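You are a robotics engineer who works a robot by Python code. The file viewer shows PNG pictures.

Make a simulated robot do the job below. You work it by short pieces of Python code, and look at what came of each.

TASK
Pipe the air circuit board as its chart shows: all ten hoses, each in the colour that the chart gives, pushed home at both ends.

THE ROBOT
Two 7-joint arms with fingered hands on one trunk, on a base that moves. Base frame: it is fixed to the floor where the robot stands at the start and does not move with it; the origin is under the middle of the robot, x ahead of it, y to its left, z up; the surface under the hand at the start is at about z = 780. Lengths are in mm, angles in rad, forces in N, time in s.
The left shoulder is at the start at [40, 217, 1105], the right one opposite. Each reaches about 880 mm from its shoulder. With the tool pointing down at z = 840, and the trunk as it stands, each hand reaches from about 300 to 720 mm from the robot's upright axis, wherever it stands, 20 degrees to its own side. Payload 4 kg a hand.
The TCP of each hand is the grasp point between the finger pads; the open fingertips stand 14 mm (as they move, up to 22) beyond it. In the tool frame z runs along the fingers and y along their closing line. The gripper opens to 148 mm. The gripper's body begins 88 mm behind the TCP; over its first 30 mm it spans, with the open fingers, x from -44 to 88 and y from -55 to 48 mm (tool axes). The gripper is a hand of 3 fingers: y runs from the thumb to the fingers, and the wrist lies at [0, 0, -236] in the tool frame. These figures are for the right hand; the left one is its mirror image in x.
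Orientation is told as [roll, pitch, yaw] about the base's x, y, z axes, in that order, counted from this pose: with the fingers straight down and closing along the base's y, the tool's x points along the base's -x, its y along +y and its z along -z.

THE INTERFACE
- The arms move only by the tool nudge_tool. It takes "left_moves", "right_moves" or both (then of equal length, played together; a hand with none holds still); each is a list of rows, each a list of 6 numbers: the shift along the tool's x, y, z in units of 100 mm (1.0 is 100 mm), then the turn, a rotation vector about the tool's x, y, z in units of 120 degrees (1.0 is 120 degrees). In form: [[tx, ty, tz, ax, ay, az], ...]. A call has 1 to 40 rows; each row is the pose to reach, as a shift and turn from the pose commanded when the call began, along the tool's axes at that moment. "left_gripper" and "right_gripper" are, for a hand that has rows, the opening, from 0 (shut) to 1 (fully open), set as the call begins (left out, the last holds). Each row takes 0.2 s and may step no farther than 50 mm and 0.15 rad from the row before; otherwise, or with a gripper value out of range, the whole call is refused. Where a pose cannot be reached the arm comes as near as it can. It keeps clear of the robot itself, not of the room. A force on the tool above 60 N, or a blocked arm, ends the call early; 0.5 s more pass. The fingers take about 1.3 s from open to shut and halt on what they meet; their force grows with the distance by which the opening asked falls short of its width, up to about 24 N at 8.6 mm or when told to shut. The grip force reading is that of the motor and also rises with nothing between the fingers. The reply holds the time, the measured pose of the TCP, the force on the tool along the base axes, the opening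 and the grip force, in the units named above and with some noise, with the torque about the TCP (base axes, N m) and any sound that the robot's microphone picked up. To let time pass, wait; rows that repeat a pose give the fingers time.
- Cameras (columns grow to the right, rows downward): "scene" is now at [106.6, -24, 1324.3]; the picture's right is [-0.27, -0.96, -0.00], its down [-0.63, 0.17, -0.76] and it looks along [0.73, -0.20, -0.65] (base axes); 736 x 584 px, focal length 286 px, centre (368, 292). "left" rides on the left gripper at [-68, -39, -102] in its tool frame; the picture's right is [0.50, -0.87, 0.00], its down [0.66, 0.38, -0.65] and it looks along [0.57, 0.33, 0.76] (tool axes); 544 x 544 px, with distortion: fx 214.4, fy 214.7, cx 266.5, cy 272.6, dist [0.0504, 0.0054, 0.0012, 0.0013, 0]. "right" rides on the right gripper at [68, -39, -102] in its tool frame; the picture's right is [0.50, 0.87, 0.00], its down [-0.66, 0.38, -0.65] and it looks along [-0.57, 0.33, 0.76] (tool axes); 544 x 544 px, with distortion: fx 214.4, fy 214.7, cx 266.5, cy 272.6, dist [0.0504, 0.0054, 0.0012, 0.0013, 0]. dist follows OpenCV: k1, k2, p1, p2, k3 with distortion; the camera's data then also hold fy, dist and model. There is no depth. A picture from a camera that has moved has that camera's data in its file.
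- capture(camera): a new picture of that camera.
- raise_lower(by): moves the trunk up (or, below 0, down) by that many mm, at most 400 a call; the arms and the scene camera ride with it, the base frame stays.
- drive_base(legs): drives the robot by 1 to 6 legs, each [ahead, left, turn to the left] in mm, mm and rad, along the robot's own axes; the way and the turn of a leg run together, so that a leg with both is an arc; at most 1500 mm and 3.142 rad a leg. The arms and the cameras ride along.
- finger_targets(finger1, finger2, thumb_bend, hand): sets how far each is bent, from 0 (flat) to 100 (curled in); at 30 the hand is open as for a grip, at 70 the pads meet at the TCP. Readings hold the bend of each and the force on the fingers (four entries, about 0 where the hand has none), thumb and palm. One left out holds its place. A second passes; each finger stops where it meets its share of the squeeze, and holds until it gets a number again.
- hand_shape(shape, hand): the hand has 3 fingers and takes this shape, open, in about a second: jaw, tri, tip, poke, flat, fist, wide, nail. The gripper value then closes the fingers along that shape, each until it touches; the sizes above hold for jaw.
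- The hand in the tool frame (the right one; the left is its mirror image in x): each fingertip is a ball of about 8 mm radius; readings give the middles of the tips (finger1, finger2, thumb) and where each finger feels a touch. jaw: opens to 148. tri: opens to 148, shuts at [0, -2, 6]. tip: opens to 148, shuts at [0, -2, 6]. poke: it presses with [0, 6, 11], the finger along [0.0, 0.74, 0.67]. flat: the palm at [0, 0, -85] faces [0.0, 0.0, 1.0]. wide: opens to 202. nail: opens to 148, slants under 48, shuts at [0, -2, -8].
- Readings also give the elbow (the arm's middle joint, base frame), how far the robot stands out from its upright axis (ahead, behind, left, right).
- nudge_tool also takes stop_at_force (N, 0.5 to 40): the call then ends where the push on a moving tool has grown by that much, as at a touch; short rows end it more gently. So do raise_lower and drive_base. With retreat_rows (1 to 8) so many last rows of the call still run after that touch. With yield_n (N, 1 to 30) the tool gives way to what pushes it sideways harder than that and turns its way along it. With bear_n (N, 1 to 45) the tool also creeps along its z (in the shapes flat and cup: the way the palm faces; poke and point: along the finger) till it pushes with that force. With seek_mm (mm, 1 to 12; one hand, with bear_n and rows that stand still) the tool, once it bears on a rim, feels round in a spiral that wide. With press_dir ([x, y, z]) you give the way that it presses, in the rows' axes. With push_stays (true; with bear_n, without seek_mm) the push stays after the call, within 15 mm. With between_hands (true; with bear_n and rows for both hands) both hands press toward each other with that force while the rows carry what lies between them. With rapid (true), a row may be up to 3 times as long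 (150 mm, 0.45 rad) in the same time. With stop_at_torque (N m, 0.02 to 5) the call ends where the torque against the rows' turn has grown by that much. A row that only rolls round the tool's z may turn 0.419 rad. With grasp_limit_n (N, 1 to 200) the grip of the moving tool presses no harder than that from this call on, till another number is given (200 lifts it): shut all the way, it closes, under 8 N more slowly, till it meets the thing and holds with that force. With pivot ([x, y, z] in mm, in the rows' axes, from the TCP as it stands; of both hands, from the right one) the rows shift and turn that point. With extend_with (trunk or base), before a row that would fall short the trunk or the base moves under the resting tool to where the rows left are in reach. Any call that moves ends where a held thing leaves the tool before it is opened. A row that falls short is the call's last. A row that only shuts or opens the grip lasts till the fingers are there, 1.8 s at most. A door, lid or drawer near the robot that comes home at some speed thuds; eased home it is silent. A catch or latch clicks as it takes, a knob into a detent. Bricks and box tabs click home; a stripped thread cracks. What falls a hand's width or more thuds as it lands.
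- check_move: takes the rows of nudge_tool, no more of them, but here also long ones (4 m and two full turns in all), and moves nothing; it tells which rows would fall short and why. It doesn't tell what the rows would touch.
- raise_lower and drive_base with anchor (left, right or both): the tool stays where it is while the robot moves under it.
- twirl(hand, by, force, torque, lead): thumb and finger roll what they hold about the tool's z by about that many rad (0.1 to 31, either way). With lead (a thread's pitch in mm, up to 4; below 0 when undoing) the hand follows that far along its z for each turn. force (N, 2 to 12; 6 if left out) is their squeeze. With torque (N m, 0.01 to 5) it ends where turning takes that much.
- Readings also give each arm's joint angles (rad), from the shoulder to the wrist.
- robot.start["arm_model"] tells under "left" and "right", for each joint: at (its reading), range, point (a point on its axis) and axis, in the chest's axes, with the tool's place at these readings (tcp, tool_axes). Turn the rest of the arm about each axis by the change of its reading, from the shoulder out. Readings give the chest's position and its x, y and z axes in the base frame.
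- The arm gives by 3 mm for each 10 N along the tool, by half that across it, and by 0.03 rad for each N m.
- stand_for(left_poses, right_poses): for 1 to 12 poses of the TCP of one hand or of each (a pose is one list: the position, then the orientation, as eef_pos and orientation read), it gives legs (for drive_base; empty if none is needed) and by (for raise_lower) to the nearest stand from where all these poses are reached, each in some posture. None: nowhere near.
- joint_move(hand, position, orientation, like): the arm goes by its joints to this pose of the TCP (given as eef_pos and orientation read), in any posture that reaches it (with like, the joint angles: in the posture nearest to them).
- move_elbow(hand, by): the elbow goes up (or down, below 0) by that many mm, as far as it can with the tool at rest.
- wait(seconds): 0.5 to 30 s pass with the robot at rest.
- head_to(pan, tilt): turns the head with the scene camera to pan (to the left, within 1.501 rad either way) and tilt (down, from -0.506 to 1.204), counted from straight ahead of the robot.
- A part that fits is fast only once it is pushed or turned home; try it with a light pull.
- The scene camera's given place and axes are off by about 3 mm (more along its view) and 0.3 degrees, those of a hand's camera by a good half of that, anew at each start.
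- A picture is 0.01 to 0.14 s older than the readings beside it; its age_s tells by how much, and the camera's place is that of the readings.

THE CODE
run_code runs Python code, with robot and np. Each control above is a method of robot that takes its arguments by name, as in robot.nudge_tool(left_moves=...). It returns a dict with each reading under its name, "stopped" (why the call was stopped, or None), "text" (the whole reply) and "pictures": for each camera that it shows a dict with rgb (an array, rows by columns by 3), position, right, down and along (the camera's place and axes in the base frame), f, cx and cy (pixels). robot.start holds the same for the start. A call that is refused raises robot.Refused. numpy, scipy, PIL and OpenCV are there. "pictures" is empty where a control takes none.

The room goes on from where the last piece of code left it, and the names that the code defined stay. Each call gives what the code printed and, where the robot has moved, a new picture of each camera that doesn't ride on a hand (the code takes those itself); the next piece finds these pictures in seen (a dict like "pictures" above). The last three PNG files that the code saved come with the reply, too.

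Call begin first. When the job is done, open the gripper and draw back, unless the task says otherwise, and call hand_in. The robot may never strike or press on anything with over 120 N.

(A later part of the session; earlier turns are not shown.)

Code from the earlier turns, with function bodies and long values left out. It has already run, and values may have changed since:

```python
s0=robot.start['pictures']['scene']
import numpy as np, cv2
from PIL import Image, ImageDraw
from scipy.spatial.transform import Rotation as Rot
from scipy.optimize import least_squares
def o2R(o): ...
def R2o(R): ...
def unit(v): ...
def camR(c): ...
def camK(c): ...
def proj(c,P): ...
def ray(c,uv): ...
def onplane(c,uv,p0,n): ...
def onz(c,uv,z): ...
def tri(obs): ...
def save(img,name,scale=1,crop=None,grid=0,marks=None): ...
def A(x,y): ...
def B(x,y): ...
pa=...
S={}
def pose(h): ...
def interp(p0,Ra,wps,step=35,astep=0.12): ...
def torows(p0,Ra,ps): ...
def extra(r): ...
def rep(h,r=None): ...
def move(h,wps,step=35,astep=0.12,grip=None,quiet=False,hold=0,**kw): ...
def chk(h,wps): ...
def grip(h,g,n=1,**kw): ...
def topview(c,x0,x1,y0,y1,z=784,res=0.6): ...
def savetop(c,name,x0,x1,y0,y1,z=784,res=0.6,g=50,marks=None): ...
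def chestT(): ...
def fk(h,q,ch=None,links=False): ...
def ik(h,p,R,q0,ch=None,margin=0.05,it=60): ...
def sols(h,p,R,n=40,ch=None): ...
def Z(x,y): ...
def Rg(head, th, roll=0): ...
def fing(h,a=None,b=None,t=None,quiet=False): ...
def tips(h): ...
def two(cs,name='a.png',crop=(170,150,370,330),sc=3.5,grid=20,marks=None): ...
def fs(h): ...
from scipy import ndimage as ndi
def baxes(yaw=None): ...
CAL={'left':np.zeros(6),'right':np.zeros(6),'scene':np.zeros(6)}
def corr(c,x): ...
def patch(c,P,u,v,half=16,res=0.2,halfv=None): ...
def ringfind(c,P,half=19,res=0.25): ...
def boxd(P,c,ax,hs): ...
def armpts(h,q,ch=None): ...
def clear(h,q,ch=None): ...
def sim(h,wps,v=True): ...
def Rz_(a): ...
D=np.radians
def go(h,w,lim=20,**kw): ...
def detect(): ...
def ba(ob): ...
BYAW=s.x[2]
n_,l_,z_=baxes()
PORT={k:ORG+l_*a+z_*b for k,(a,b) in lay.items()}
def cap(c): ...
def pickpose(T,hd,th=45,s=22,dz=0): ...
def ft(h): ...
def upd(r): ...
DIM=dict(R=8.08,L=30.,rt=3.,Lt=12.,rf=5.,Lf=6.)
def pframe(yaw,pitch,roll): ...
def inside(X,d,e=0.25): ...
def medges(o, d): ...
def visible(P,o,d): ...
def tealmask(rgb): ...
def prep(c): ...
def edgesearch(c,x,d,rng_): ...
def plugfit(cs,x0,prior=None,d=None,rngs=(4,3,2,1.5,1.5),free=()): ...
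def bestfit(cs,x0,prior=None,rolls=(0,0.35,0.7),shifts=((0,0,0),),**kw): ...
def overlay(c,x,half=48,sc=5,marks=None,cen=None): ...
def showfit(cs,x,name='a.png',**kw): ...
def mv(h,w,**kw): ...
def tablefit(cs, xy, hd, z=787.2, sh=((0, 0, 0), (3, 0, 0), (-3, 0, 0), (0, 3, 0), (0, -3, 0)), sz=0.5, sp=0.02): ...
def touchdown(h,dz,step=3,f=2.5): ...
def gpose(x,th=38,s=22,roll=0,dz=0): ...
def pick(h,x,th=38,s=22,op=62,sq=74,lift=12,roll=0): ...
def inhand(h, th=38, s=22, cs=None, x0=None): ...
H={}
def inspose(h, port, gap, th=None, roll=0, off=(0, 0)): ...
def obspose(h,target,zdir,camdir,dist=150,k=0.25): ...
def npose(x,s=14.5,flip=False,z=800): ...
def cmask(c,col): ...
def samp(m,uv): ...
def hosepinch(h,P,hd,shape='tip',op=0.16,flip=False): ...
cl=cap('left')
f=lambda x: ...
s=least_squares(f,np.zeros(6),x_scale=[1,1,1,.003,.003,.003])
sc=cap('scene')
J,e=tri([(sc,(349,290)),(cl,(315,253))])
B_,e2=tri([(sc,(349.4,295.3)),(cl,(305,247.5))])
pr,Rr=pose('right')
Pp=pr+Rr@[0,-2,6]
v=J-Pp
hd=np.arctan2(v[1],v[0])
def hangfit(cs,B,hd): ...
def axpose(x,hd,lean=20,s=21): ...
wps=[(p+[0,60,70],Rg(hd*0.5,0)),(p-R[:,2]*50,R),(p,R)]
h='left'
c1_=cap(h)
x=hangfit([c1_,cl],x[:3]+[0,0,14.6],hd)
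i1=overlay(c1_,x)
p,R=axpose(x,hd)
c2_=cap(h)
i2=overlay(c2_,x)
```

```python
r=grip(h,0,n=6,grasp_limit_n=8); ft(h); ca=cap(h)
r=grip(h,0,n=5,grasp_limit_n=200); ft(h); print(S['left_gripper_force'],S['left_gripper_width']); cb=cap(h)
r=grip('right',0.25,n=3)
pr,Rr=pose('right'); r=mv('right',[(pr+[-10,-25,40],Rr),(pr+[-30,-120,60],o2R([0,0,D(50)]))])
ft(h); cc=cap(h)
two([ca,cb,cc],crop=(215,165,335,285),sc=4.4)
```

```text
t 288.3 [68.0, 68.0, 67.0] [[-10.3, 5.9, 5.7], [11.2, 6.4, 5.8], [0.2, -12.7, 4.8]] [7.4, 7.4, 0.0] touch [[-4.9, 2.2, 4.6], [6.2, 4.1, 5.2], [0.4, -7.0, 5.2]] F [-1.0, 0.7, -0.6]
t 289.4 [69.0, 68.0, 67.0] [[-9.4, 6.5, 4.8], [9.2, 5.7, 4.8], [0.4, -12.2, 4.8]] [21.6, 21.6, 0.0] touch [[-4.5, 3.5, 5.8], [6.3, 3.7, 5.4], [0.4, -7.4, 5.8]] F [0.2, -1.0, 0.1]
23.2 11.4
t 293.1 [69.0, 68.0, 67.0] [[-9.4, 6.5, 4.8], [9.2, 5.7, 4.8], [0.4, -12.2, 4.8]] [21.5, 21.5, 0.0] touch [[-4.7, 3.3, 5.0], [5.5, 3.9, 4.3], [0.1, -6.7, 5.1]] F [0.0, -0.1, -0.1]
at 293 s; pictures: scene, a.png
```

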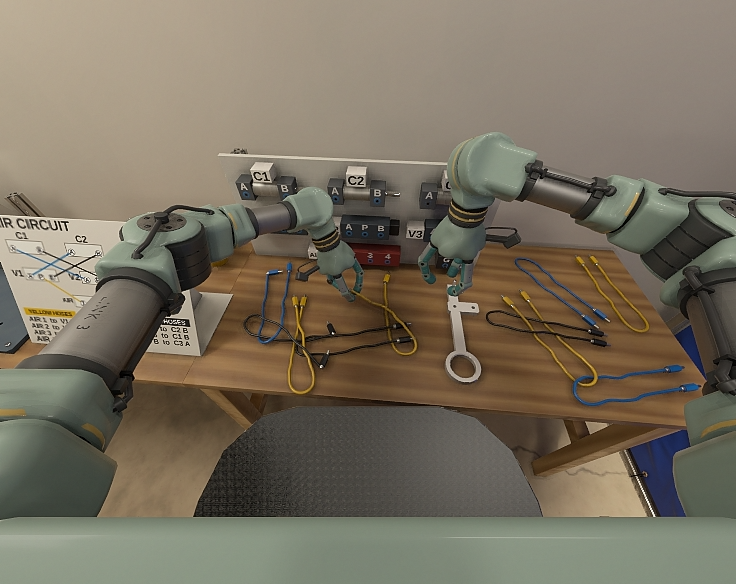

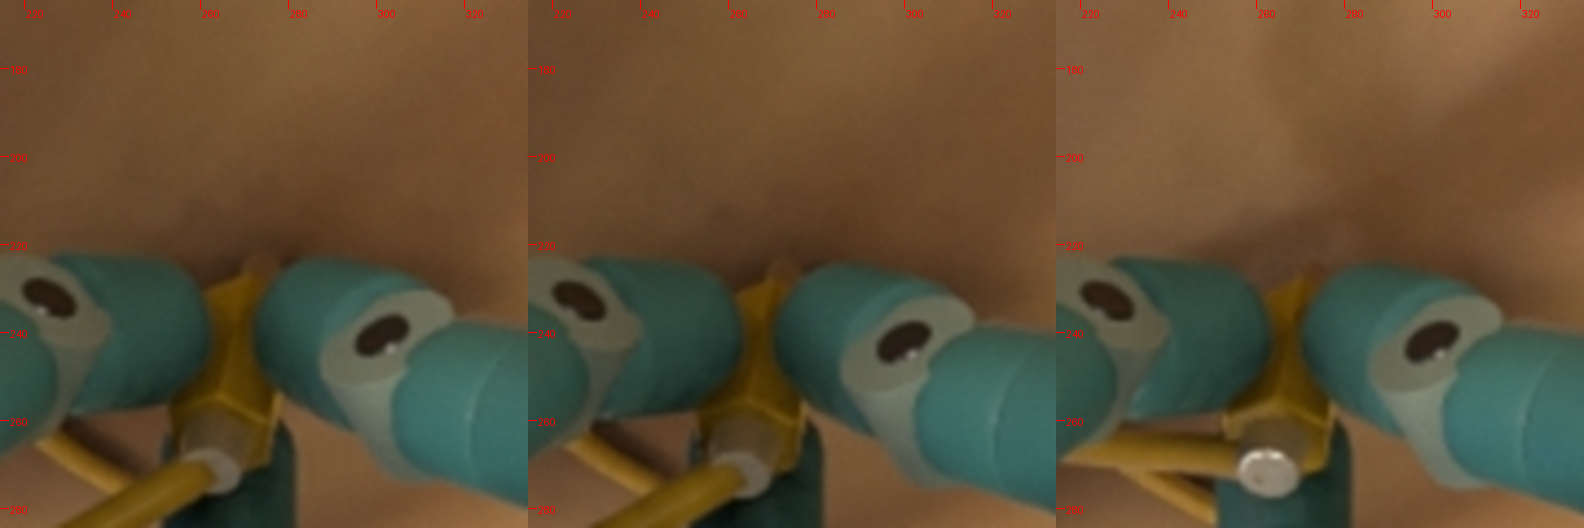

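```python
lib10=r'''
QI=Rg(0,np.pi/2)
def other(h): return 'left' if h=='right' else 'right'
def intool(c,p,R):
    d={k:v for k,v in c.items() if k not in('_im','_m')}; M=QI@R.T
    d['position']=M@(np.array(c['position'])-p)
    for k in ('right','down','along'): d[k]=M@np.array(c[k])
    return d
def plugfit2(cs,x0,prior,sig,rngs=(4,3,2,1.5,1.5)):
    d=DIM; nC=len(cs); x=np.r_[np.array(x0,float)[:6],np.zeros(2*nC)]
    for c in cs: prep(c)
    def shf(x): return [dict(c,cx=c['cx']+x[6+2*i],cy=c['cy']+x[7+2*i]) for i,c in enumerate(cs)]
    sg=np.repeat(sig,2)
    for rg in rngs:
        ob=[edgesearch(c,x,d,rg) for c in shf(x)]; Ps=[medges(o[0],d)[0] for o in ob]
        def res(x):
            F=pframe(*x[3:6])
            out=np.concatenate([((proj(c,P@F.T+x[:3])+x[6+2*i:8+2*i]-uv)*n).sum(1)*np.sqrt(w) for i,(c,(o,uv,n,w,_),P) in enumerate(zip(cs,ob,Ps))])
            fsc=max(0.4,rg*0.3); out=np.sign(out)*fsc*np.sqrt(np.log1p((out/fsc)**2))
            return np.r_[out,prior(x),x[6:]/sg,(x[:3]-x0[:3])/30,(x[3:6]-x0[3:6])/1.]
        x=least_squares(res,x,x_scale=np.r_[1,1,1,.03,.03,.1,[1]*(2*nC)],max_nfev=10).x
    cs2=shf(x)
    return x,np.mean([edgesearch(c,x,d,1.5)[4] for c in cs2]),cs2
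def centre(h):
    tp=np.array(S[h+'_fingertips']); return tp.mean(0)
def heldfit(h,views,sig,lean=20,ss=(14,19,24),leans=None):
    cen=QI@centre(h); out=[]
    def prior(x):
        a=pframe(*x[3:6])[:,0]; v=x[:3]-cen; return (v-a*(v@a))/0.5
    for s in ss:
        for ln in (leans or (lean,lean-10)):
            for r in (0,0.5):
                a=pframe(0,np.radians(ln),0)[:,0]
                out.append(plugfit2(views,np.r_[cen+s*a,0,np.radians(ln),r],prior,sig,rngs=(5,3,2)))
    x=max(out,key=lambda o:o[1])[0]
    x,sc,cs2=plugfit2(views,x,prior,sig,rngs=(2.5,2,1.5,1.5))
    a=pframe(*x[3:6])[:,0]; H[h]=(QI.T@x[:3],QI.T@a); v=x[:3]-cen
    print('held: s %.1f yaw %.1f pitch %.1f score %.2f'%(v@a,np.degrees(x[3]),np.degrees(x[4]),sc),'off',v-a*(v@a),'shifts',x[6:],'tip',H[h][0]+12*H[h][1])
    return x,cs2
def bright(c,g=0.7): return dict(c,rgb=(255*(np.asarray(c['rgb'])/255.)**g).astype(np.uint8))
'''
open('lib10.py','w').write(lib10); exec(lib10)
h='left'; M=np.array([690,-10,900.])
upd(robot.hand_shape(shape='fist',hand='right'))
r=go(h,(M,Rg(D(65),D(-20))),step=20)
wo=obspose('right',M-[0,0,15],[0.25,1,-0.35],[0.3,0,-1],dist=170,k=0.1); print(wo[0],R2o(wo[1]))
sim('right',wo); print(chk('right',wo))
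wo=obspose('right',M-[0,0,15],[0.4,1,-0.3],[1,0,-0.3],dist=175,k=0.1); print(wo[0],R2o(wo[1]))
sim('right',wo); print(chk('right',wo))
wo=obspose('right',M-[0,0,15],[0.4,1,-0.1],[-1,0,0.3],dist=175,k=0.1); print(wo[0],R2o(wo[1]))
sim('right',wo); print(chk('right',wo))
wo=obspose('right',M-[0,0,15],[0.6,1,-0.1],[0,0,1],dist=175,k=0.1); print(wo[0],R2o(wo[1]))
sim('right',wo); print(chk('right',wo))
```

```text
left p [688.8  -6.8 898.5] o [0.352, 0.001, 2.702] F [-0.1, -0.3, -0.6] w 11.4 gf 24.3 | left joints allow a turn about the tool's z of: [2.793, -4.189]
[661.22 -48.92 962.11] [ 0.56 -1.18  0.73]
sim q [ 0.73  0.44 -0.72  1.78  1.73 -1.06 -1.65] err [0.06 0.  ] {'board': 151, 'chart': 399, 'table': 83, 'arm': 98}
every row is in reach
right fingertips at the last pose, as now bent (base frame): [[671.0, -63.0, 977.0], [671.0, -91.0, 954.0], [623.0, -73.0, 980.0]]
[609.93 -49.29 916.09] [-1.22 -0.69  2.53]
sim q [ 0.66  0.61 -1.01  1.99  1.23 -0.58 -2.46] err [0.2 0. ] {'board': 161, 'chart': 403, 'table': 89, 'arm': 136}
every row is in reach
right fingertips at the last pose, as now bent (base frame): [[602.0, -58.0, 937.0], [623.0, -87.0, 933.0], [575.0, -81.0, 903.0]]
[717.2  -99.9  875.04] [ 1.44  0.79 -0.48]
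sim q [ 0.69  0.52 -0.94  1.39  2.48 -0.63 -0.57] err [0.01 0.  ] {'board': 49, 'chart': 444, 'table': 57, 'arm': 169}
every row is in reach
right fingertips at the last pose, as now bent (base frame): [[712.0, -117.0, 858.0], [679.0, -122.0, 871.0], [724.0, -140.0, 900.0]]
[650.34 -76.09 830.41] [-1.4   1.04  2.75]
sim q [ 1.13  0.57 -2.05  1.66 -1.34 -0.72 -1.32] err [0.05 0.  ] {'board': 158, 'chart': 423, 'table': 11, 'arm': 163}
every row is in reach
right fingertips at the last pose, as now bent (base frame): [[627.0, -82.0, 825.0], [622.0, -96.0, 857.0], [653.0, -123.0, 818.0]]
at 296 s; pictures: scene
```

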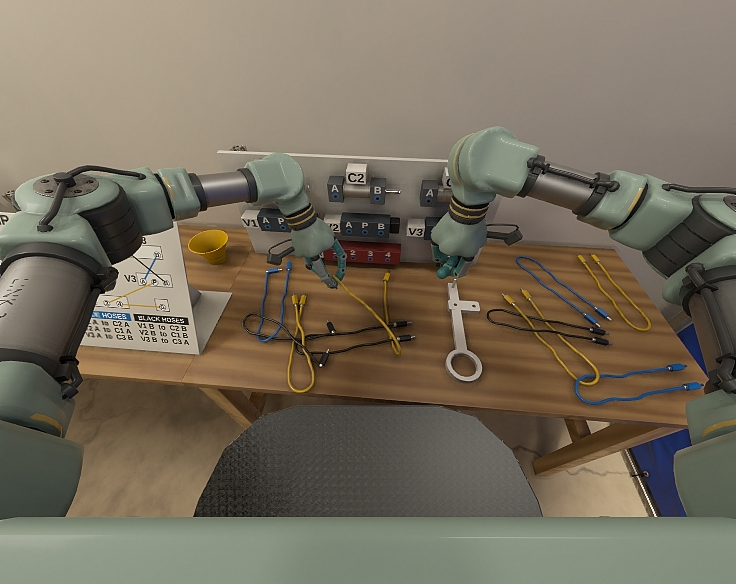

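```python
wo=obspose('right',M-[0,0,10],[0.25,1,-0.35],[-1,0,0.4],dist=185,k=0.1); print(wo[0],R2o(wo[1]))
wps=[([650,-200,930],Rg(D(80),D(40))@Rz_(-1.5)),wo]
sim('right',wps); sim('right',wo)
r=go('right',wo); print(S['right_joint angles'],clear('right',S['right_joint angles']))
views=[];sig=[]
def snap(h,own=False):
    upd(robot.wait(seconds=0.5)); p,R=pose(h)
    views.append(intool(cap(other(h)),p,R)); sig.append(1.2)
    if own: views.append(intool(cap(h),p,R)); sig.append(0.4)
snap(h)
r=go(h,(M,Rg(D(10),D(0))),step=20); snap(h)
r=go(h,(M+[-5,0,-5],Rg(D(-5),D(70))),step=20); snap(h,True); ft(h)
x,cs2=heldfit(h,views,sig)
Image.fromarray(np.hstack([overlay(bright(c),x,40,5) for c in cs2])).save('a.png')
```

```text
[ 725.35 -104.84  899.57] [ 1.11  0.77 -0.58]
sim q [ 0.95  0.57 -1.13  1.38  2.34 -0.79 -0.17] err [0.47 0.  ] {'board': 84, 'chart': 452, 'table': 110, 'arm': 152}
sim q [ 0.97  0.57 -1.16  1.38  2.36 -0.77 -0.19] err [0. 0.] {'board': 39, 'chart': 452, 'table': 110, 'arm': 152}
right p [ 723.7 -104.9  899. ] o [1.102, 0.769, -0.583] F [1.2, 0.7, 0.4] w 0.0 gf 0.0 | right joints allow a turn about the tool's z of: [3.491, -3.142]
[0.958, 0.581, -1.147, 1.403, 2.33, -0.77, -0.155] {'board': 92, 'chart': 452, 'table': 112, 'arm': 152}
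left p [689.7 -12.6 900.1] o [-0.001, -0.003, 1.744] F [0.2, -0.8, 0.4] w 11.4 gf 23.4 | left joints allow a turn about the tool's z of: [1.745, -4.887]
left p [687.   -8.9 895.8] o [-1.225, 0.0, 1.486] F [1.1, 0.3, -0.1] w 11.3 gf 23.5 | left joints allow a turn about the tool's z of: [2.967, -4.363]
t 308.0 [69.0, 68.0, 67.0] [[-9.4, 6.5, 4.8], [9.2, 5.7, 4.8], [0.4, -12.2, 4.8]] [21.6, 21.5, 0.1] touch [[-5.8, 2.4, 5.4], [5.7, 3.9, 5.3], [0.4, -6.7, 5.0]] F [0.1, 0.1, 0.8]
held: s 17.9 yaw -3.5 pitch 11.2 score 0.50 off [ 0.04 -0.4  -0.32] shifts [-0.35  1.21  0.42  0.58 -1.22 -1.15 -0.01  0.07] tip [ 2.26 -5.5  34.1 ]
at 308 s; pictures: scene, a.png
```

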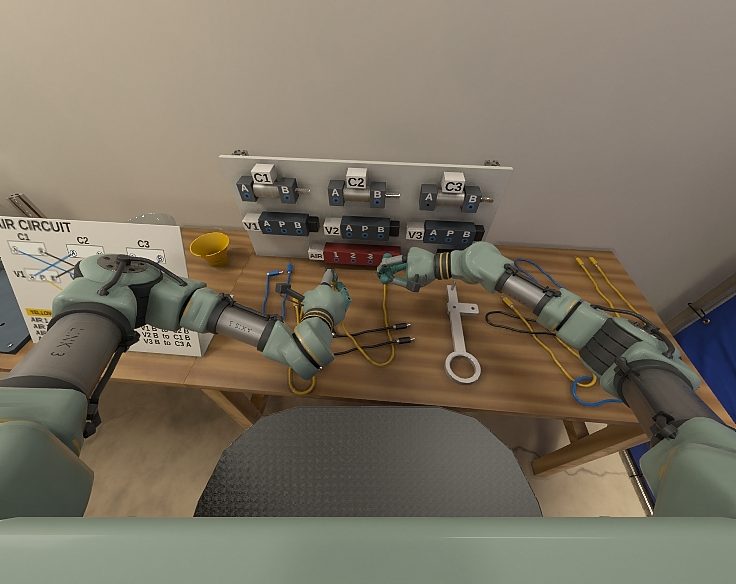

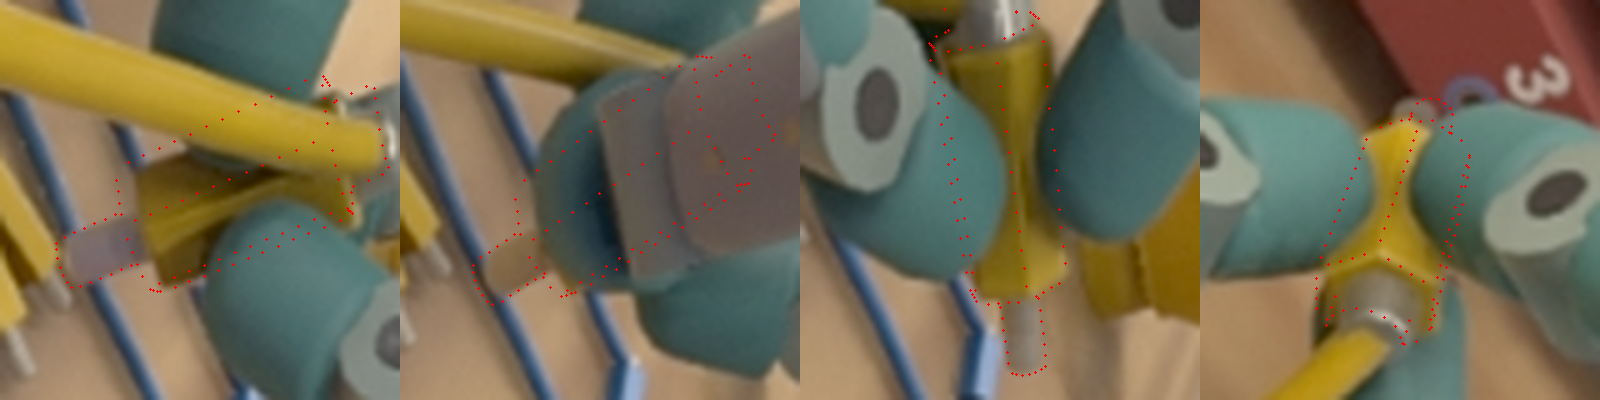

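```python
def inspose(h,port,gap,roll=0,off=(0,0),dp=0):
    o,a=H[h]; lean=np.arctan2(a[2],-a[1]); R=Rg(BYAW,lean,roll)
    v=R@a; ax=np.cross(v,n_); R=Rot.from_rotvec(ax).as_matrix()@R
    R=Rot.from_rotvec(l_*dp).as_matrix()@R
    P=(PORT[port] if isinstance(port,str) else port)+l_*off[0]+z_*off[1]
    return P-n_*gap-R@(o+DIM['Lt']*a),R
def settle(h,w,tol=0.5,n=3):
    for i in range(n):
        upd(robot.wait(seconds=0.5)); p,R=pose(h)
        if np.linalg.norm(p-w[0])<tol: break
        move(h,w,quiet=True)
    return pose(h)[0]-w[0]
wo=obspose('right',PORT['A2']-n_*5,[0.3,1,-0.45],[1,0,-0.5],dist=175,k=0.1); print(wo[0],R2o(wo[1]))
wps=[([680,-190,950],Rg(D(75),D(60))@Rz_(-1.6)),wo]
sim('right',wps); print(chk('right',wps))
w=inspose('left','A2',5); print(w[0]); sim('left',[(w[0]-n_*40+[0,0,25],w[1]),w])
```

```text
[768.69 -86.42 868.05] [-0.98 -0.78  2.41]
sim q [ 1.19  0.45 -1.61  1.11  2.84 -0.63  2.62] err [0.22 0.  ] {'board': -3, 'chart': 437, 'table': 83, 'arm': 133}
every row is in reach
right fingertips at the last pose, as now bent (base frame): [[766.0, -93.0, 892.0], [787.0, -123.0, 886.0], [734.0, -121.0, 865.0]]
[805.86 -44.23 821.76]
sim q [ 1.22  0.17 -2.14  1.36  0.2  -1.53 -0.48] err [0.01 0.  ] {'board': 102, 'chart': 121, 'table': 18, 'arm': 91}
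at 308 s; pictures: scene
```

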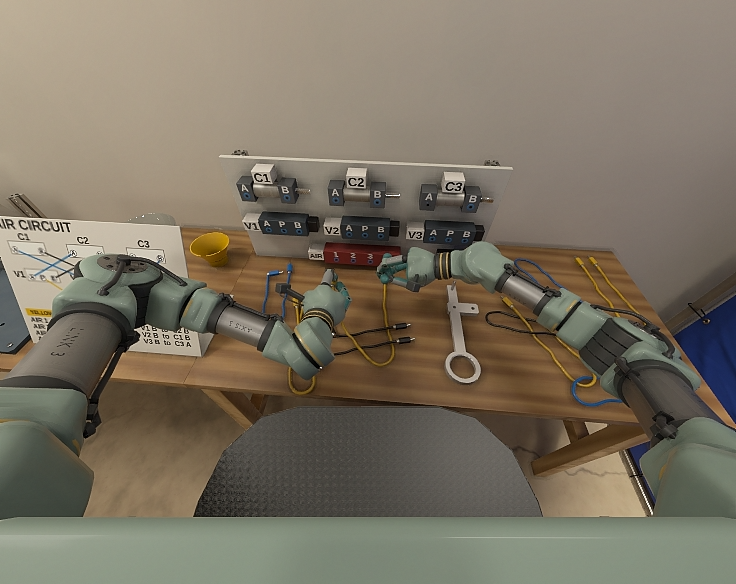

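```python
F=pframe(*x[3:6]); tipP=x[:3]+12*F[:,0]
Image.fromarray(np.hstack([overlay(bright(cs2[3]),x,20,14,marks=[tipP],cen=x[:3]),np.array(overlay(bright(cs2[0]),x,20,14,marks=[tipP],cen=x[:3]+4*F[:,0])),np.array(overlay(bright(cs2[2]),x,20,14,marks=[tipP],cen=x[:3]+4*F[:,0]))])).save('a.png')
```

```text
at 308 s; pictures: a.png
```

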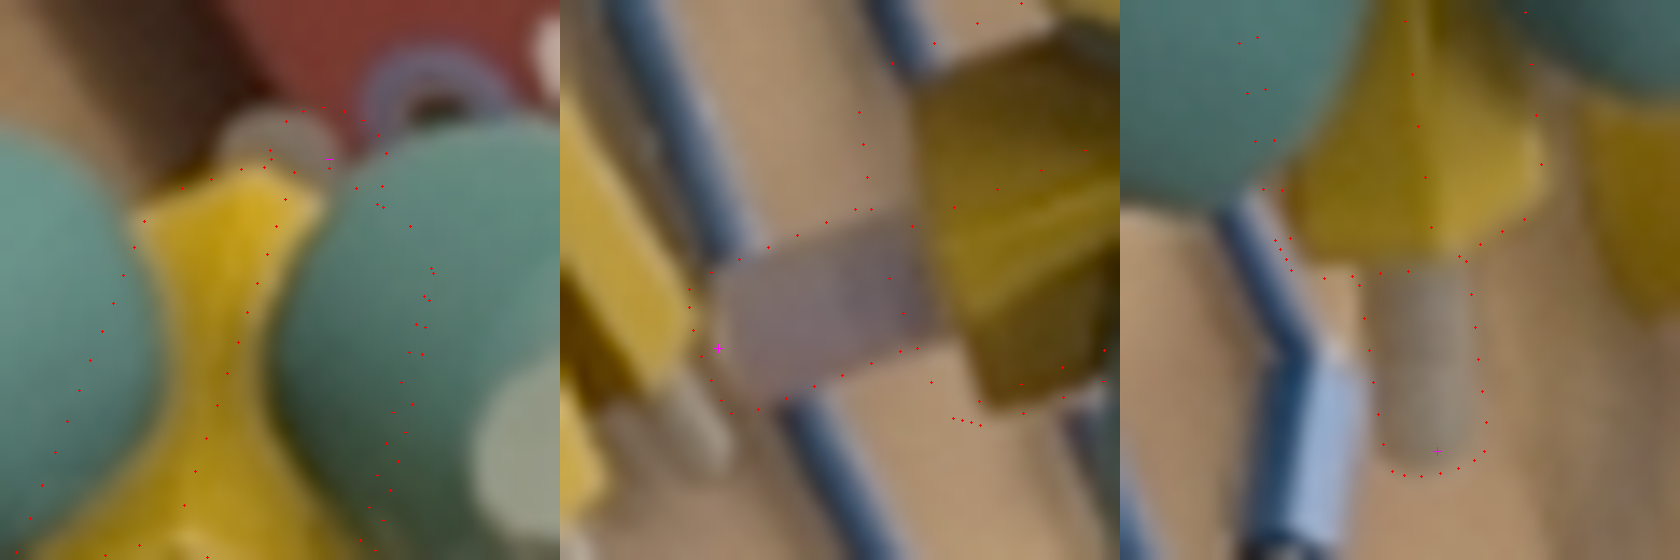

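```python
def unpanel(c,cen,half,sc,uv):
    u=proj(c,cen); return np.array([int(u[0]-half)+uv[0]/sc-.5,int(u[1]-half)+uv[1]/sc-.5])
u3=unpanel(cs2[3],x[:3],20,14,(278,160)); u0=unpanel(cs2[0],x[:3]+4*F[:,0],20,14,(165,340)); u2=unpanel(cs2[2],x[:3]+4*F[:,0],20,14,(300,450))
T_,e=tri([(views[3],u3)]*3+[(views[0],u0),(views[2],u2)]); print(QI.T@T_,e)
for pr_ in ([0,2],[0,3],[2,3]):
    U={0:u0,2:u2,3:u3}; T2,e=tri([(views[i],U[i]) for i in pr_]); print(pr_,QI.T@T2,e)
print(centre('left'))
for s in (15,17):
  for r0_ in (0,.25,.5,.75):
    cen=QI@centre('left'); a=unit(T_-cen)
    def prior(x):
        a=pframe(*x[3:6])[:,0]; v=x[:3]-cen; return (v-a*(v@a))/0.5
    xx,sc_,cs3=plugfit2([views[i] for i in (0,2,3)],np.r_[cen+s*a,np.arctan2(a[1],a[0]),np.arcsin(a[2]),r0_],prior,[2,2,.4],rngs=(3,2,1.5,1.5))
    aa=pframe(*xx[3:6])[:,0]; print(round(sc_,3),np.degrees(xx[3:6]),xx[6:],QI.T@(xx[:3]+12*aa))
```

```text
[ 1.48 -3.2  34.11] [0.6, 0.6, 0.6, 2.4, 0.4]
[0, 2] [ 2.62 -3.47 33.54] [0.5, 0.5]
[0, 3] [ 2.01 -3.19 34.19] [1.5, 1.2]
[2, 3] [ 0.97 -3.18 34.05] [0.0, 0.0]
[0.07 0.   4.8 ]
0.582 [-0.68  7.69  2.56] [-0.14  1.02 -0.23  0.88 -0.11 -0.03] [ 0.45 -3.66 32.82]
0.56 [-0.72  7.27 17.16] [-0.02  1.05  0.02  0.64 -0.13 -0.05] [ 0.4  -3.44 32.78]
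0.577 [-2.05  7.24 36.89] [-0.12  2.04  0.2   0.75 -0.09 -0.03] [ 1.14 -3.47 32.64]
0.565 [-1.03  7.53 45.09] [ 0.08  1.48  0.06  0.68 -0.16 -0.03] [ 0.58 -3.51 32.93]
0.593 [-1.41  6.87  3.48] [ 0.89  0.79  0.32 -0.36 -0.06  0.06] [ 0.83 -3.29 33.94]
0.575 [-1.57  7.06 10.25] [ 0.36 -1.43  0.08 -0.41 -0.04  0.12] [ 0.88 -3.37 34.02]
0.583 [-1.67  7.01 37.54] [ 1.04  1.25  0.36 -0.51 -0.11  0.02] [ 0.96 -3.38 33.87]
0.591 [-1.49  6.97 47.07] [ 1.13  0.83  0.43 -0.52 -0.11  0.04] [ 0.9  -3.35 34.  ]
at 308 s; pictures: none, as the robot has not moved
```

```python
tip=np.array([0.85,-3.3,33.9]); a=unit(tip-centre('left')); H['left']=(tip-12*a,a)
pr,Rr=pose('right'); r=go('right',(pr+[-40,-150,60],Rr))
h='left'; w=inspose(h,'A2',45,dp=D(4))
r=go(h,(w[0]+[0,0,30],w[1]),step=20)
r=move(h,w,step=6,stop_at_force=4); upd(robot.wait(seconds=0.5))
def portcheck(h,port):
    c=cap(h); out={}
    for k,P in PORT.items():
        if np.linalg.norm(P-PORT[port])>115 or k=='C3A': continue
        q=ringfind(c,P,half=15)
        if q and q[1]>0.72: out[k]=(round(q[1],2),round((q[2]-P)@l_,1),round((q[2]-P)[2],1))
    print(out); return c,out
c,_=portcheck(h,'A2'); ft(h); print(clear(h,S[h+'_joint angles']))
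save(c,'a.png',3,(150,100,400,300),marks=proj(c,[PORT[k] for k in ('A1','A2','A3','V2A')]+[pose(h)[0]+pose(h)[1]@tip]))
```

```text
right p [ 685.1 -255.8  958. ] o [1.102, 0.769, -0.583] F [-0.2, 0.2, 0.1] w 0.0 gf 0.1 | right joints allow a turn about the tool's z of: [3.316, -4.014]
left p [765.2 -40.  852.8] o [-1.384, 0.0, 1.517] F [0.1, 0.0, -0.5] w 11.3 gf 23.8 | left joints allow a turn about the tool's z of: [2.967, -4.538]
left p [768.3 -42.2 823.2] o [-1.392, -0.003, 1.512] F [-0.3, 0.3, -0.7] w 11.3 gf 24.5 | left joints allow a turn about the tool's z of: [2.967, -4.712]
{'A1': (0.88, np.float64(1.1), np.float64(0.6)), 'A2': (0.87, np.float64(1.2), np.float64(0.5)), 'V2A': (0.95, np.float64(1.3), np.float64(0.2)), 'V2P': (0.95, np.float64(1.2), np.float64(0.3))}
t 314.6 [69.0, 68.0, 67.0] [[-9.4, 6.5, 4.8], [9.2, 5.7, 4.8], [0.0, -12.0, 4.9]] [21.7, 21.4, 0.0] touch [[-4.9, 3.8, 5.2], [6.2, 3.3, 4.6], [-0.4, -7.0, 4.7]] F [-0.1, 0.3, -0.4]
{'board': 143, 'chart': 126, 'table': 20, 'arm': 261}
at 315 s; pictures: scene, a.png
```

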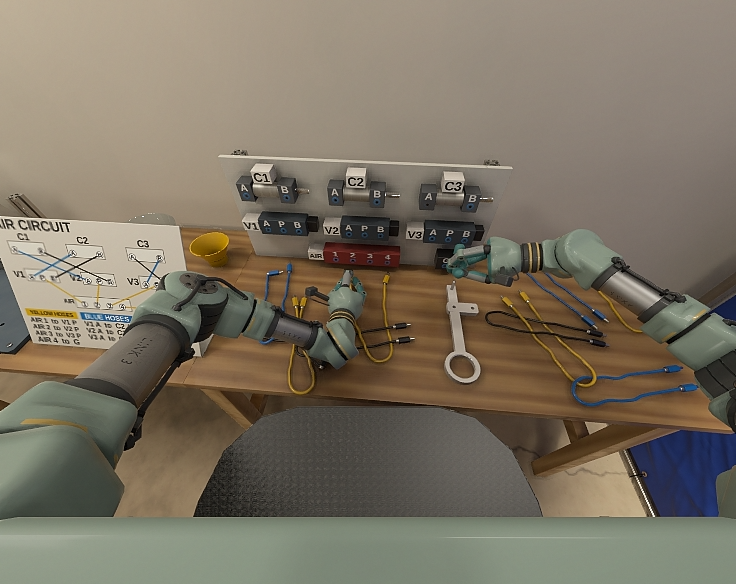

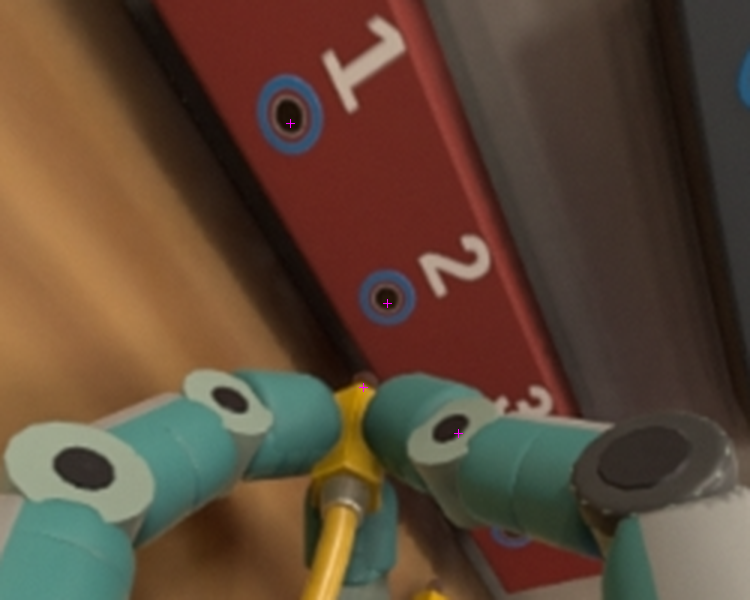

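```python
def avgpose(h,n=4):
    ps=[];os_=[]
    for i in range(n):
        upd(robot.wait(seconds=0.5)); ps.append(S[h+'_eef_pos']); os_.append(S[h+'_orientation'])
    Rm=Rot.from_matrix([o2R(o) for o in os_]).mean().as_matrix()
    S[h+'_eef_pos']=list(np.mean(ps,0)); S[h+'_orientation']=list(R2o(Rm))
    return np.std(ps,0)
def portoff(h,port,n=4):
    o=[]
    for i in range(n):
        c=cap(h); v=[]
        for k,P in PORT.items():
            dd=np.linalg.norm(P-PORT[port])
            if dd>115 or k=='C3A': continue
            q=ringfind(c,P,half=15)
            if q and q[1]>0.78: v.append([(q[2]-P)@l_,(q[2]-P)[2],3 if k==port else 1])
        if v: v=np.array(v); o.append(np.average(v[:,:2],0,v[:,2]))
        if i<n-1: upd(robot.wait(seconds=0.5))
    print('portoff',np.mean(o,0) if o else None,np.std(o,0) if o else None,len(v))
    return np.mean(o,0) if o else np.zeros(2)
def tipst(h,port,off=(0,0)):
    p,R=pose(h); o,a=H[h]; v=p+R@(o+12*a)-PORT[port]; F=np.array(S.get(h+'_mean force',S[h+'_ft_force']))
    print('tip depth %.1f lat %.1f z %.1f'%(v@n_,v@l_-off[0],v[2]-off[1]),'F(n,l,z)',np.array([F@n_,F@l_,F[2]]))
    return v@n_
off=portoff(h,'A2'); print(avgpose(h))
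w=inspose(h,'A2',3,off=off,dp=D(4)); r=move(h,w,step=6,stop_at_force=4); avgpose(h); tipst(h,'A2',off)
r=move(h,w,quiet=True); avgpose(h); tipst(h,'A2',off); ca=cap(h)
w=inspose(h,'A2',-13,off=off,dp=D(4)); r=move(h,w,step=1.5,stop_at_force=6); avgpose(h,2); tipst(h,'A2',off); ft(h); cb=cap(h)
two([ca,cb],crop=(225,185,325,285),sc=6)
```

```text
portoff [1.22 0.48] [0.02 0.03] 4
[0. 0. 0.]
left p [809.7 -44.4 825. ] o [-1.392, -0.003, 1.512] F [-1.1, -0.2, 0.3] w 11.3 gf 24.3 | left joints allow a turn about the tool's z of: [2.793, -4.712]
tip depth -1.8 lat -0.9 z 1.3 F(n,l,z) [-0.25 -0.25 -0.3 ]
tip depth -2.2 lat 0.2 z -1.0 F(n,l,z) [-0.18 -0.55 -0.11]
left p [817.7 -45.  822.8] o [-1.382, -0.002, 1.516] F [-1.1, -0.4, -1.5] w 11.2 gf 23.8 | left joints allow a turn about the tool's z of: [2.793, -4.712] | stopped in row 11 (left hand): the force on the tool changed by as much as was asked; the commanded pose now lies on the row's line, as far along as the tool got
tip depth 6.2 lat -0.4 z -1.2 F(n,l,z) [-0.18 -1.85 -1.47]
t 329.4 [69.0, 68.0, 67.0] [[-9.4, 6.5, 4.8], [9.2, 5.7, 4.8], [0.0, -11.5, 5.0]] [21.9, 23.0, 0.0] touch [[-4.6, 4.2, 4.6], [5.8, 4.2, 5.1], [0.2, -6.6, 4.6]] F [0.0, -1.6, -3.0]
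at 329 s; pictures: scene, a.png
```

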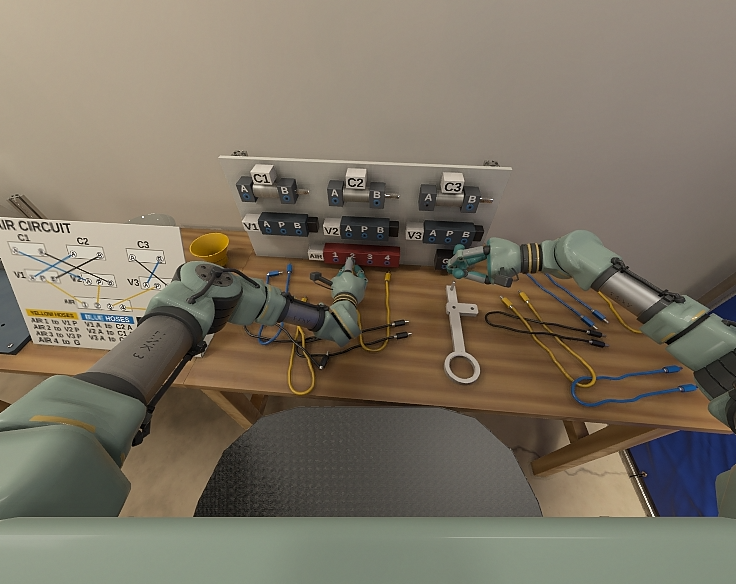

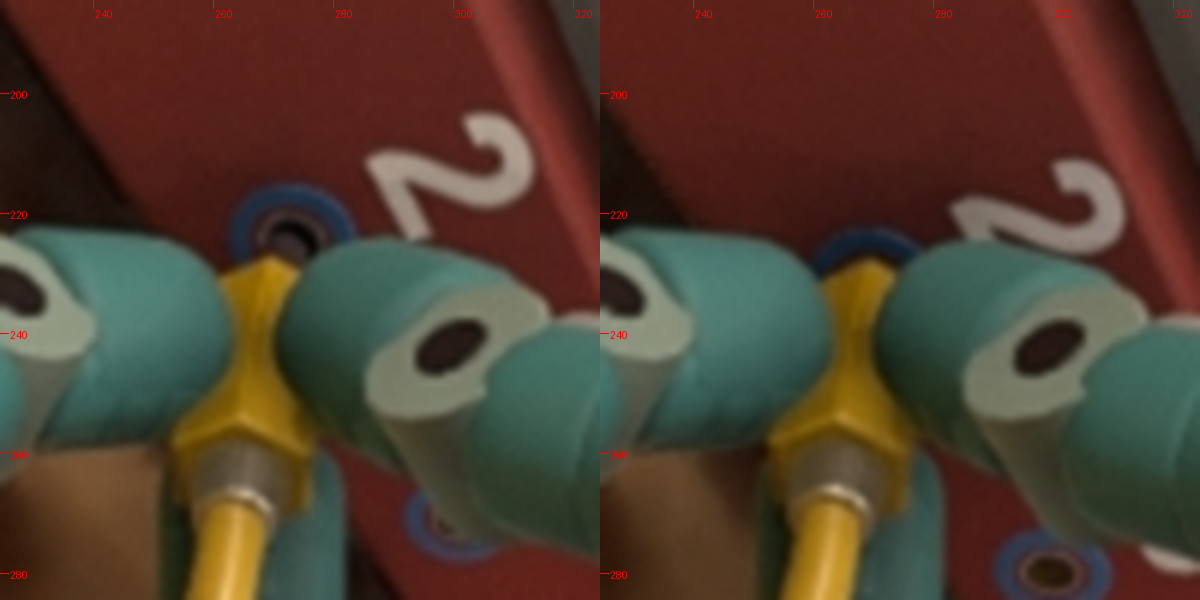

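```python
def press(h,f,n=10,**kw):
    p,R=pose(h)
    r=upd(robot.nudge_tool(**{h+'_moves':[[0]*6]*n},bear_n=f,press_dir=list(map(float,R.T@n_)),**kw)); print('press',f,extra(r).split('|',1)[-1] if 'joints allow' in extra(r).split('|')[0] else extra(r)); return r
for f in (10,16,22):
    r=press(h,f); d=tipst(h,'A2',off); print(S['left_ft_force'])
    if 'click' in r['text']: break
ft(h); two([cap(h)],crop=(225,185,325,285),sc=6)
```

```text
press 10 left joints allow a turn about the tool's z of: [2.793, -4.712]
tip depth 7.6 lat 0.3 z -0.9 F(n,l,z) [-8.68 -1.22 -0.29]
[-10.0, -0.7, 0.3]
press 16  heard: snap
tip depth 13.2 lat 0.4 z -3.1 F(n,l,z) [-12.74  -1.18   0.45]
[-15.3, 0.2, 1.1]
press 22 left joints allow a turn about the tool's z of: [2.793, -4.712]
tip depth 14.4 lat -0.4 z -1.9 F(n,l,z) [-20.85  -0.07   1.25]
[-21.1, 2.0, 2.1]
t 337.3 [69.0, 68.0, 67.0] [[-9.4, 6.5, 4.8], [10.4, 6.5, 4.9], [-0.4, -11.3, 3.9]] [26.1, 25.5, 0.0] touch [[-6.9, 4.4, 4.9], [5.9, 5.5, 5.5], [-0.5, -6.4, 5.5]] F [-21.1, 2.0, 2.1]
at 337 s; pictures: scene, a.png
```

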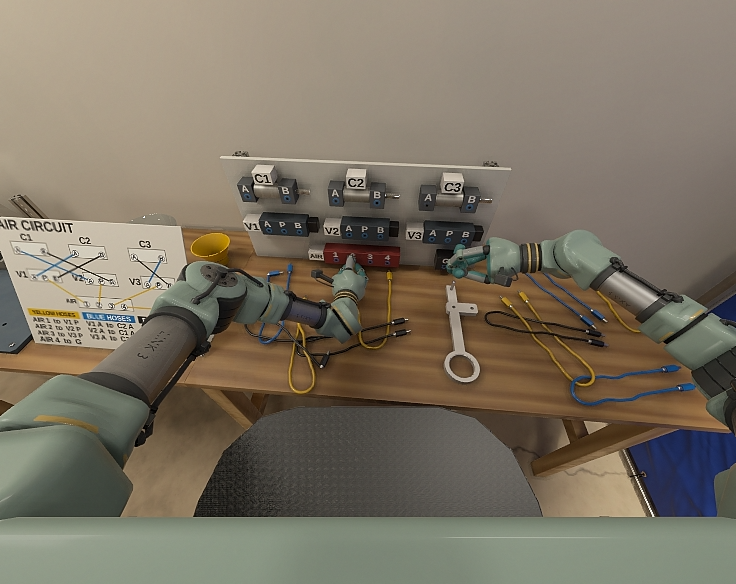

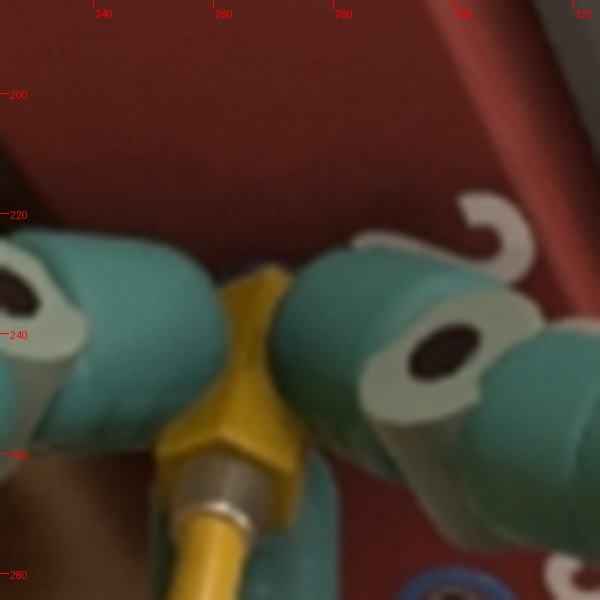

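```python
def rel(h,v,n=1,**kw):
    p,R=pose(h); v=R.T@np.array(v,float)/100
    return upd(robot.nudge_tool(**{h+'_moves':[list(map(float,np.r_[v*(i+1)/n,0,0,0])) for i in range(n)]+[list(map(float,np.r_[v,0,0,0]))]*2},**kw))
def Fn(h): return np.array(S.get(h+'_mean force',S[h+'_ft_force']))@n_
def pulltest(h,port,off=(0,0),want=4):
    for i in range(7):
        f=Fn(h)
        if f>want-1: break
        rel(h,-n_*min(4,max(0.8,(want-f)*0.3)),2); d=tipst(h,port,off)
        if d<8: print('CAME OUT?'); return False
    ok=Fn(h)>want-1.2
    rel(h,n_*Fn(h)*0.35,1); return ok
print(pulltest(h,'A2',off)); tipst(h,'A2',off)
r=grip(h,0.2,n=3); ft(h)
p,R=pose(h); r=move(h,(p-n_*25+[0,0,5],R),step=6,stop_at_force=6); ca=cap(h)
r=move(h,[(p-n_*60+[0,0,40],R),(p-n_*90+[0,60,110],Rg(D(-20),D(50)))],step=15,grip=0.6); cb=cap(h)
two([ca,cb],crop=(170,140,370,320),sc=3.5)
```

```text
tip depth 14.0 lat -0.3 z -1.9 F(n,l,z) [-13.89  -0.66  -0.36]
tip depth 13.2 lat 0.7 z -2.1 F(n,l,z) [-6.31 -1.6  -1.94]
tip depth 13.5 lat 0.3 z -0.9 F(n,l,z) [ 0.47 -2.64 -3.26]
tip depth 13.5 lat 0.2 z -0.8 F(n,l,z) [ 1.57 -2.5  -2.9 ]
tip depth 13.3 lat 0.1 z -0.8 F(n,l,z) [ 3.1  -1.79 -3.16]
True
tip depth 13.4 lat 0.1 z -0.8 F(n,l,z) [ 1.88 -2.17 -2.67]
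t 347.9 [62.0, 62.0, 62.0] [[-20.3, 11.8, 6.0], [19.7, 11.8, 5.4], [0.5, -23.0, 5.6]] [0.0, 0.0, 0.0] touch None F [0.3, -1.3, -0.3]
left p [797.9 -42.7 829.1] o [-1.382, -0.004, 1.521] F [-0.7, -0.6, 0.0] w 30.5 gf 0.0 | left joints allow a turn about the tool's z of: [2.793, -4.712]
left p [733.7  24.4 931.9] o [-0.872, 0.006, 1.222] F [1.0, -0.7, -1.1] w 88.8 gf 0.1 | left joints allow a turn about the tool's z of: [2.269, -5.76]
at 352 s; pictures: scene, a.png
```

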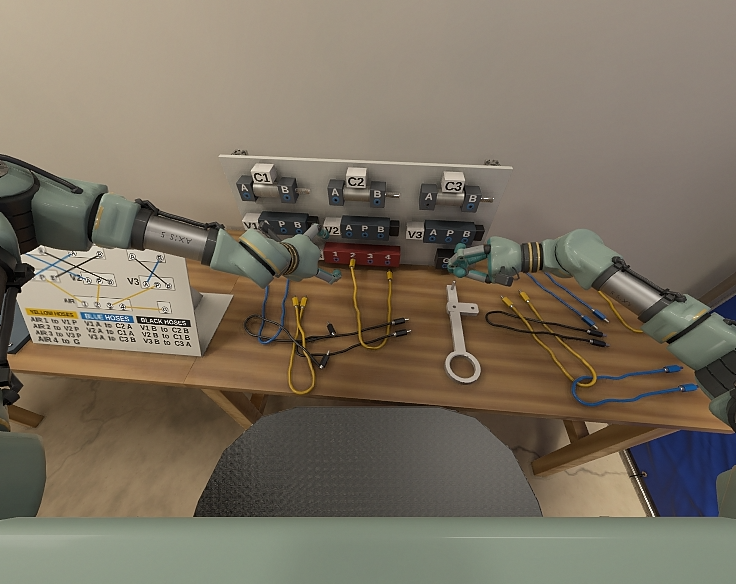

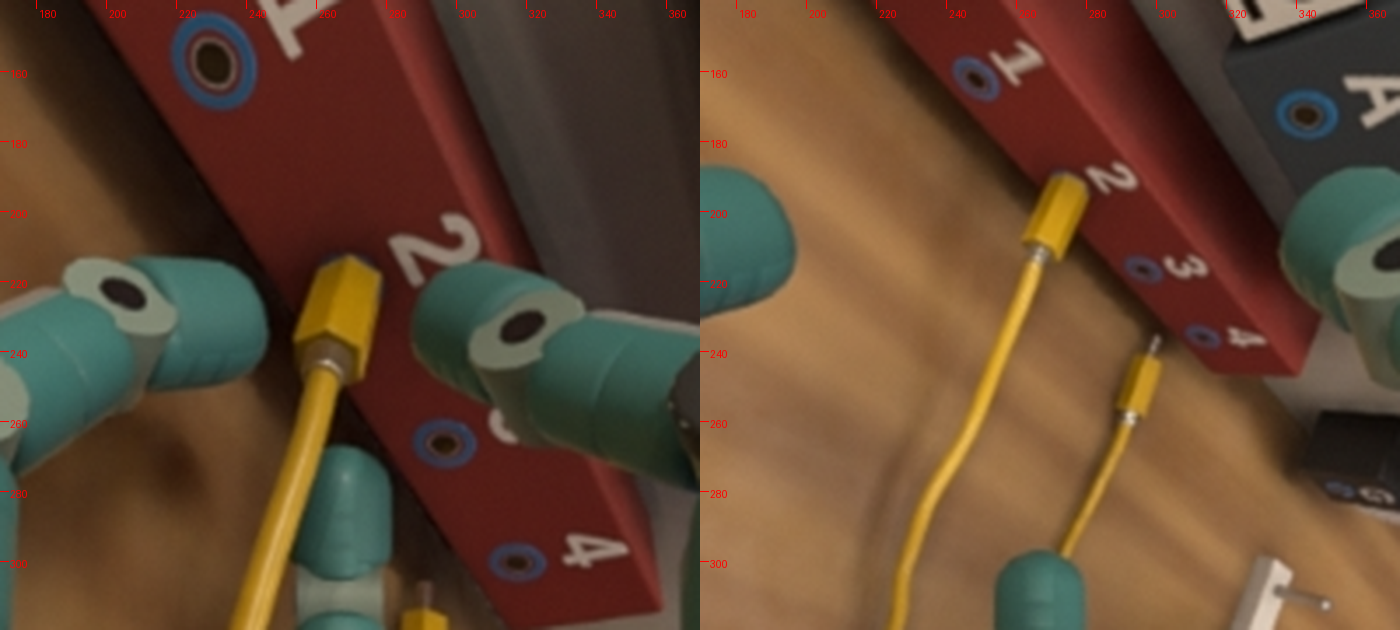

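```python
lib11=r'''
SG={'left':1,'right':-1}
def bxy(): return np.array(S['chest position'][:2])-[7,0]
def go(h,w,lim=20,**kw):
    q,worst,m=sim(h,w,False)
    if min(m.values())<lim:
        print('NOT MOVED',h,m,np.round(worst,2)); raise RuntimeError('clearance')
    kw.setdefault('quiet',True)
    r=move(h,w,**kw)
    if r['stopped'] and 'held thing' in r['text'] and S[h+'_gripper_force']<1: r=move(h,w if isinstance(w,tuple) else w[-1],**kw)
    ww=w if isinstance(w,tuple) else w[-1]; p,R=pose(h)
    if r['stopped'] or np.linalg.norm(p-ww[0])>8 or np.linalg.norm(Rot.from_matrix(R.T@ww[1]).as_rotvec())>0.06:
        rep(h,r); raise RuntimeError('fell short')
    if 'heard' in r['text']: print(h,extra(r))
    return r
def parkpose(h): 
    b=bxy(); return np.array([b[0]+440,b[1]+SG[h]*230,1100.]),Rg(-SG[h]*D(-35),D(30))
def park(h,**kw):
    p,R=pose(h); w=parkpose(h)
    return go(h,[(np.r_[min(p[0],720),p[1],max(p[2],min(p[2]+80,1000))],R),w],**kw)
def station(x,y):
    b=np.array(S['robot x, y, heading']); hd=b[2]; b[:2]=bxy(); v=Rz_(-hd)@np.r_[x-b[0],y-b[1],0]
    r=upd(robot.drive_base(legs=[[float(v[0]),float(v[1]),float(-hd)]])); print('base',bxy(),S['robot x, y, heading'][2],extra(r))
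def Rl(h,hd): return o2R([0,0,hd+(np.pi if h=='left' else 0)])
def hoseviews(h,xy,hd,z=860):
    d=np.array([np.cos(hd),np.sin(hd),0]); lat=np.array([-d[1],d[0],0]); P=np.r_[xy[0],xy[1],z]; R=Rl(h,hd); cs=[]
    p,_=pose(h)
    for i,k in enumerate((-25,55)):
        w=(P+lat*k*-SG[h]+d*25,R)
        go(h,[(w[0]+[0,0,70],R),w] if i==0 and p[2]>z+90 else w,grip=0.7); upd(robot.wait(seconds=0.5)); cs.append(cap(h))
    return cs
def hosefind(cs,xy,hd,col,wid=16,zmax=835,name='a.png'):
    best=[]
    for dh in (-0.35,-0.17,0,0.17,0.35):
      d=np.array([np.cos(hd+dh),np.sin(hd+dh),0]); lat=np.array([-np.sin(hd),np.cos(hd),0])
      for sl in (-0.3,-0.15,0,0.15,0.3):
        U,Zz=np.meshgrid(np.arange(-wid,wid+.1,0.75),np.arange(783,zmax,1.)); sc=1
        for c in cs:
            k='_b'+col
            if k not in c:
                m=(cmask(c,col)>0.5).astype(np.uint8); dt=cv2.distanceTransform(m,cv2.DIST_L2,3)
                c[k]=ndi.gaussian_filter(np.minimum(dt,5)/5,1.).astype(np.float32)
            sc=sc*np.mean([samp(c[k],proj(c,np.r_[xy[0],xy[1],0]+U[...,None]*lat+Zz[...,None]*z_+(d+sl*z_)*t)) for t in (-12,-6,0,6,12)],0)
        sc=sc*np.exp(-0.5*(U/(wid*1.3))**2)
        i=np.unravel_index(sc.argmax(),sc.shape); best.append((sc[i],np.r_[xy[0],xy[1],0]+U[i]*lat+Zz[i]*z_,hd+dh,sl))
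    s,P,hh,sl=max(best,key=lambda b:b[0]); print('hose',P,'hd',round(np.degrees(hh)),'slope',sl,'score',round(float(s),2))
    d=np.array([np.cos(hh),np.sin(hh),sl])
    ims=[np.array(savetop(bright(c,0.8),None,int(P[0])-70,int(P[0])+70,int(P[1])-70,int(P[1])+70,z=P[2],res=0.4,g=20,marks=[P,P+12*d,P-12*d])) for c in cs]
    if name: Image.fromarray(np.hstack(ims)).save(name)
    return P,hh
'''
open('lib11.py','w').write(lib11); exec(lib11)
upd(robot.hand_shape(shape='tip',hand='right'))
for h in ('left','right'): print(h,sim(h,parkpose(h))); park(h)
station(130,0)
cs=hoseviews('left',(590,58),D(12))
P,hh=hosefind(cs,(590,58),D(12),'y')
savetop(cs[1],'b.png',440,800,-120,260,z=784,res=0.5,g=20)
```

```text
sim q [ 2.49  0.57 -2.28  2.3   2.05 -1.52 -0.58] err [0.04 0.  ] {'board': 160, 'chart': 145, 'table': 206, 'arm': 303}
left (array([ 2.49,  0.57, -2.28,  2.3 ,  2.05, -1.52, -0.58]), (np.float64(0.03687412783350707), np.float64(0.00014231099874870064)), {'board': 160, 'chart': 145, 'table': 206, 'arm': 303})
sim q [ 1.9   0.74 -1.52  2.3   2.43 -2.44 -0.1 ] err [0.53 0.  ] {'board': 109, 'chart': 573, 'table': 186, 'arm': 205}
right (array([ 1.9 ,  0.74, -1.52,  2.3 ,  2.43, -2.44, -0.1 ]), (np.float64(0.5341040917073167), np.float64(0.0007828588010510352)), {'board': 109, 'chart': 573, 'table': 186, 'arm': 205})
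base [129.8  -1.4] -0.003 
hose [588.96  62.89 793.  ] hd 12 slope 0 score 0.44
at 369 s; pictures: scene, a.png, b.png
```

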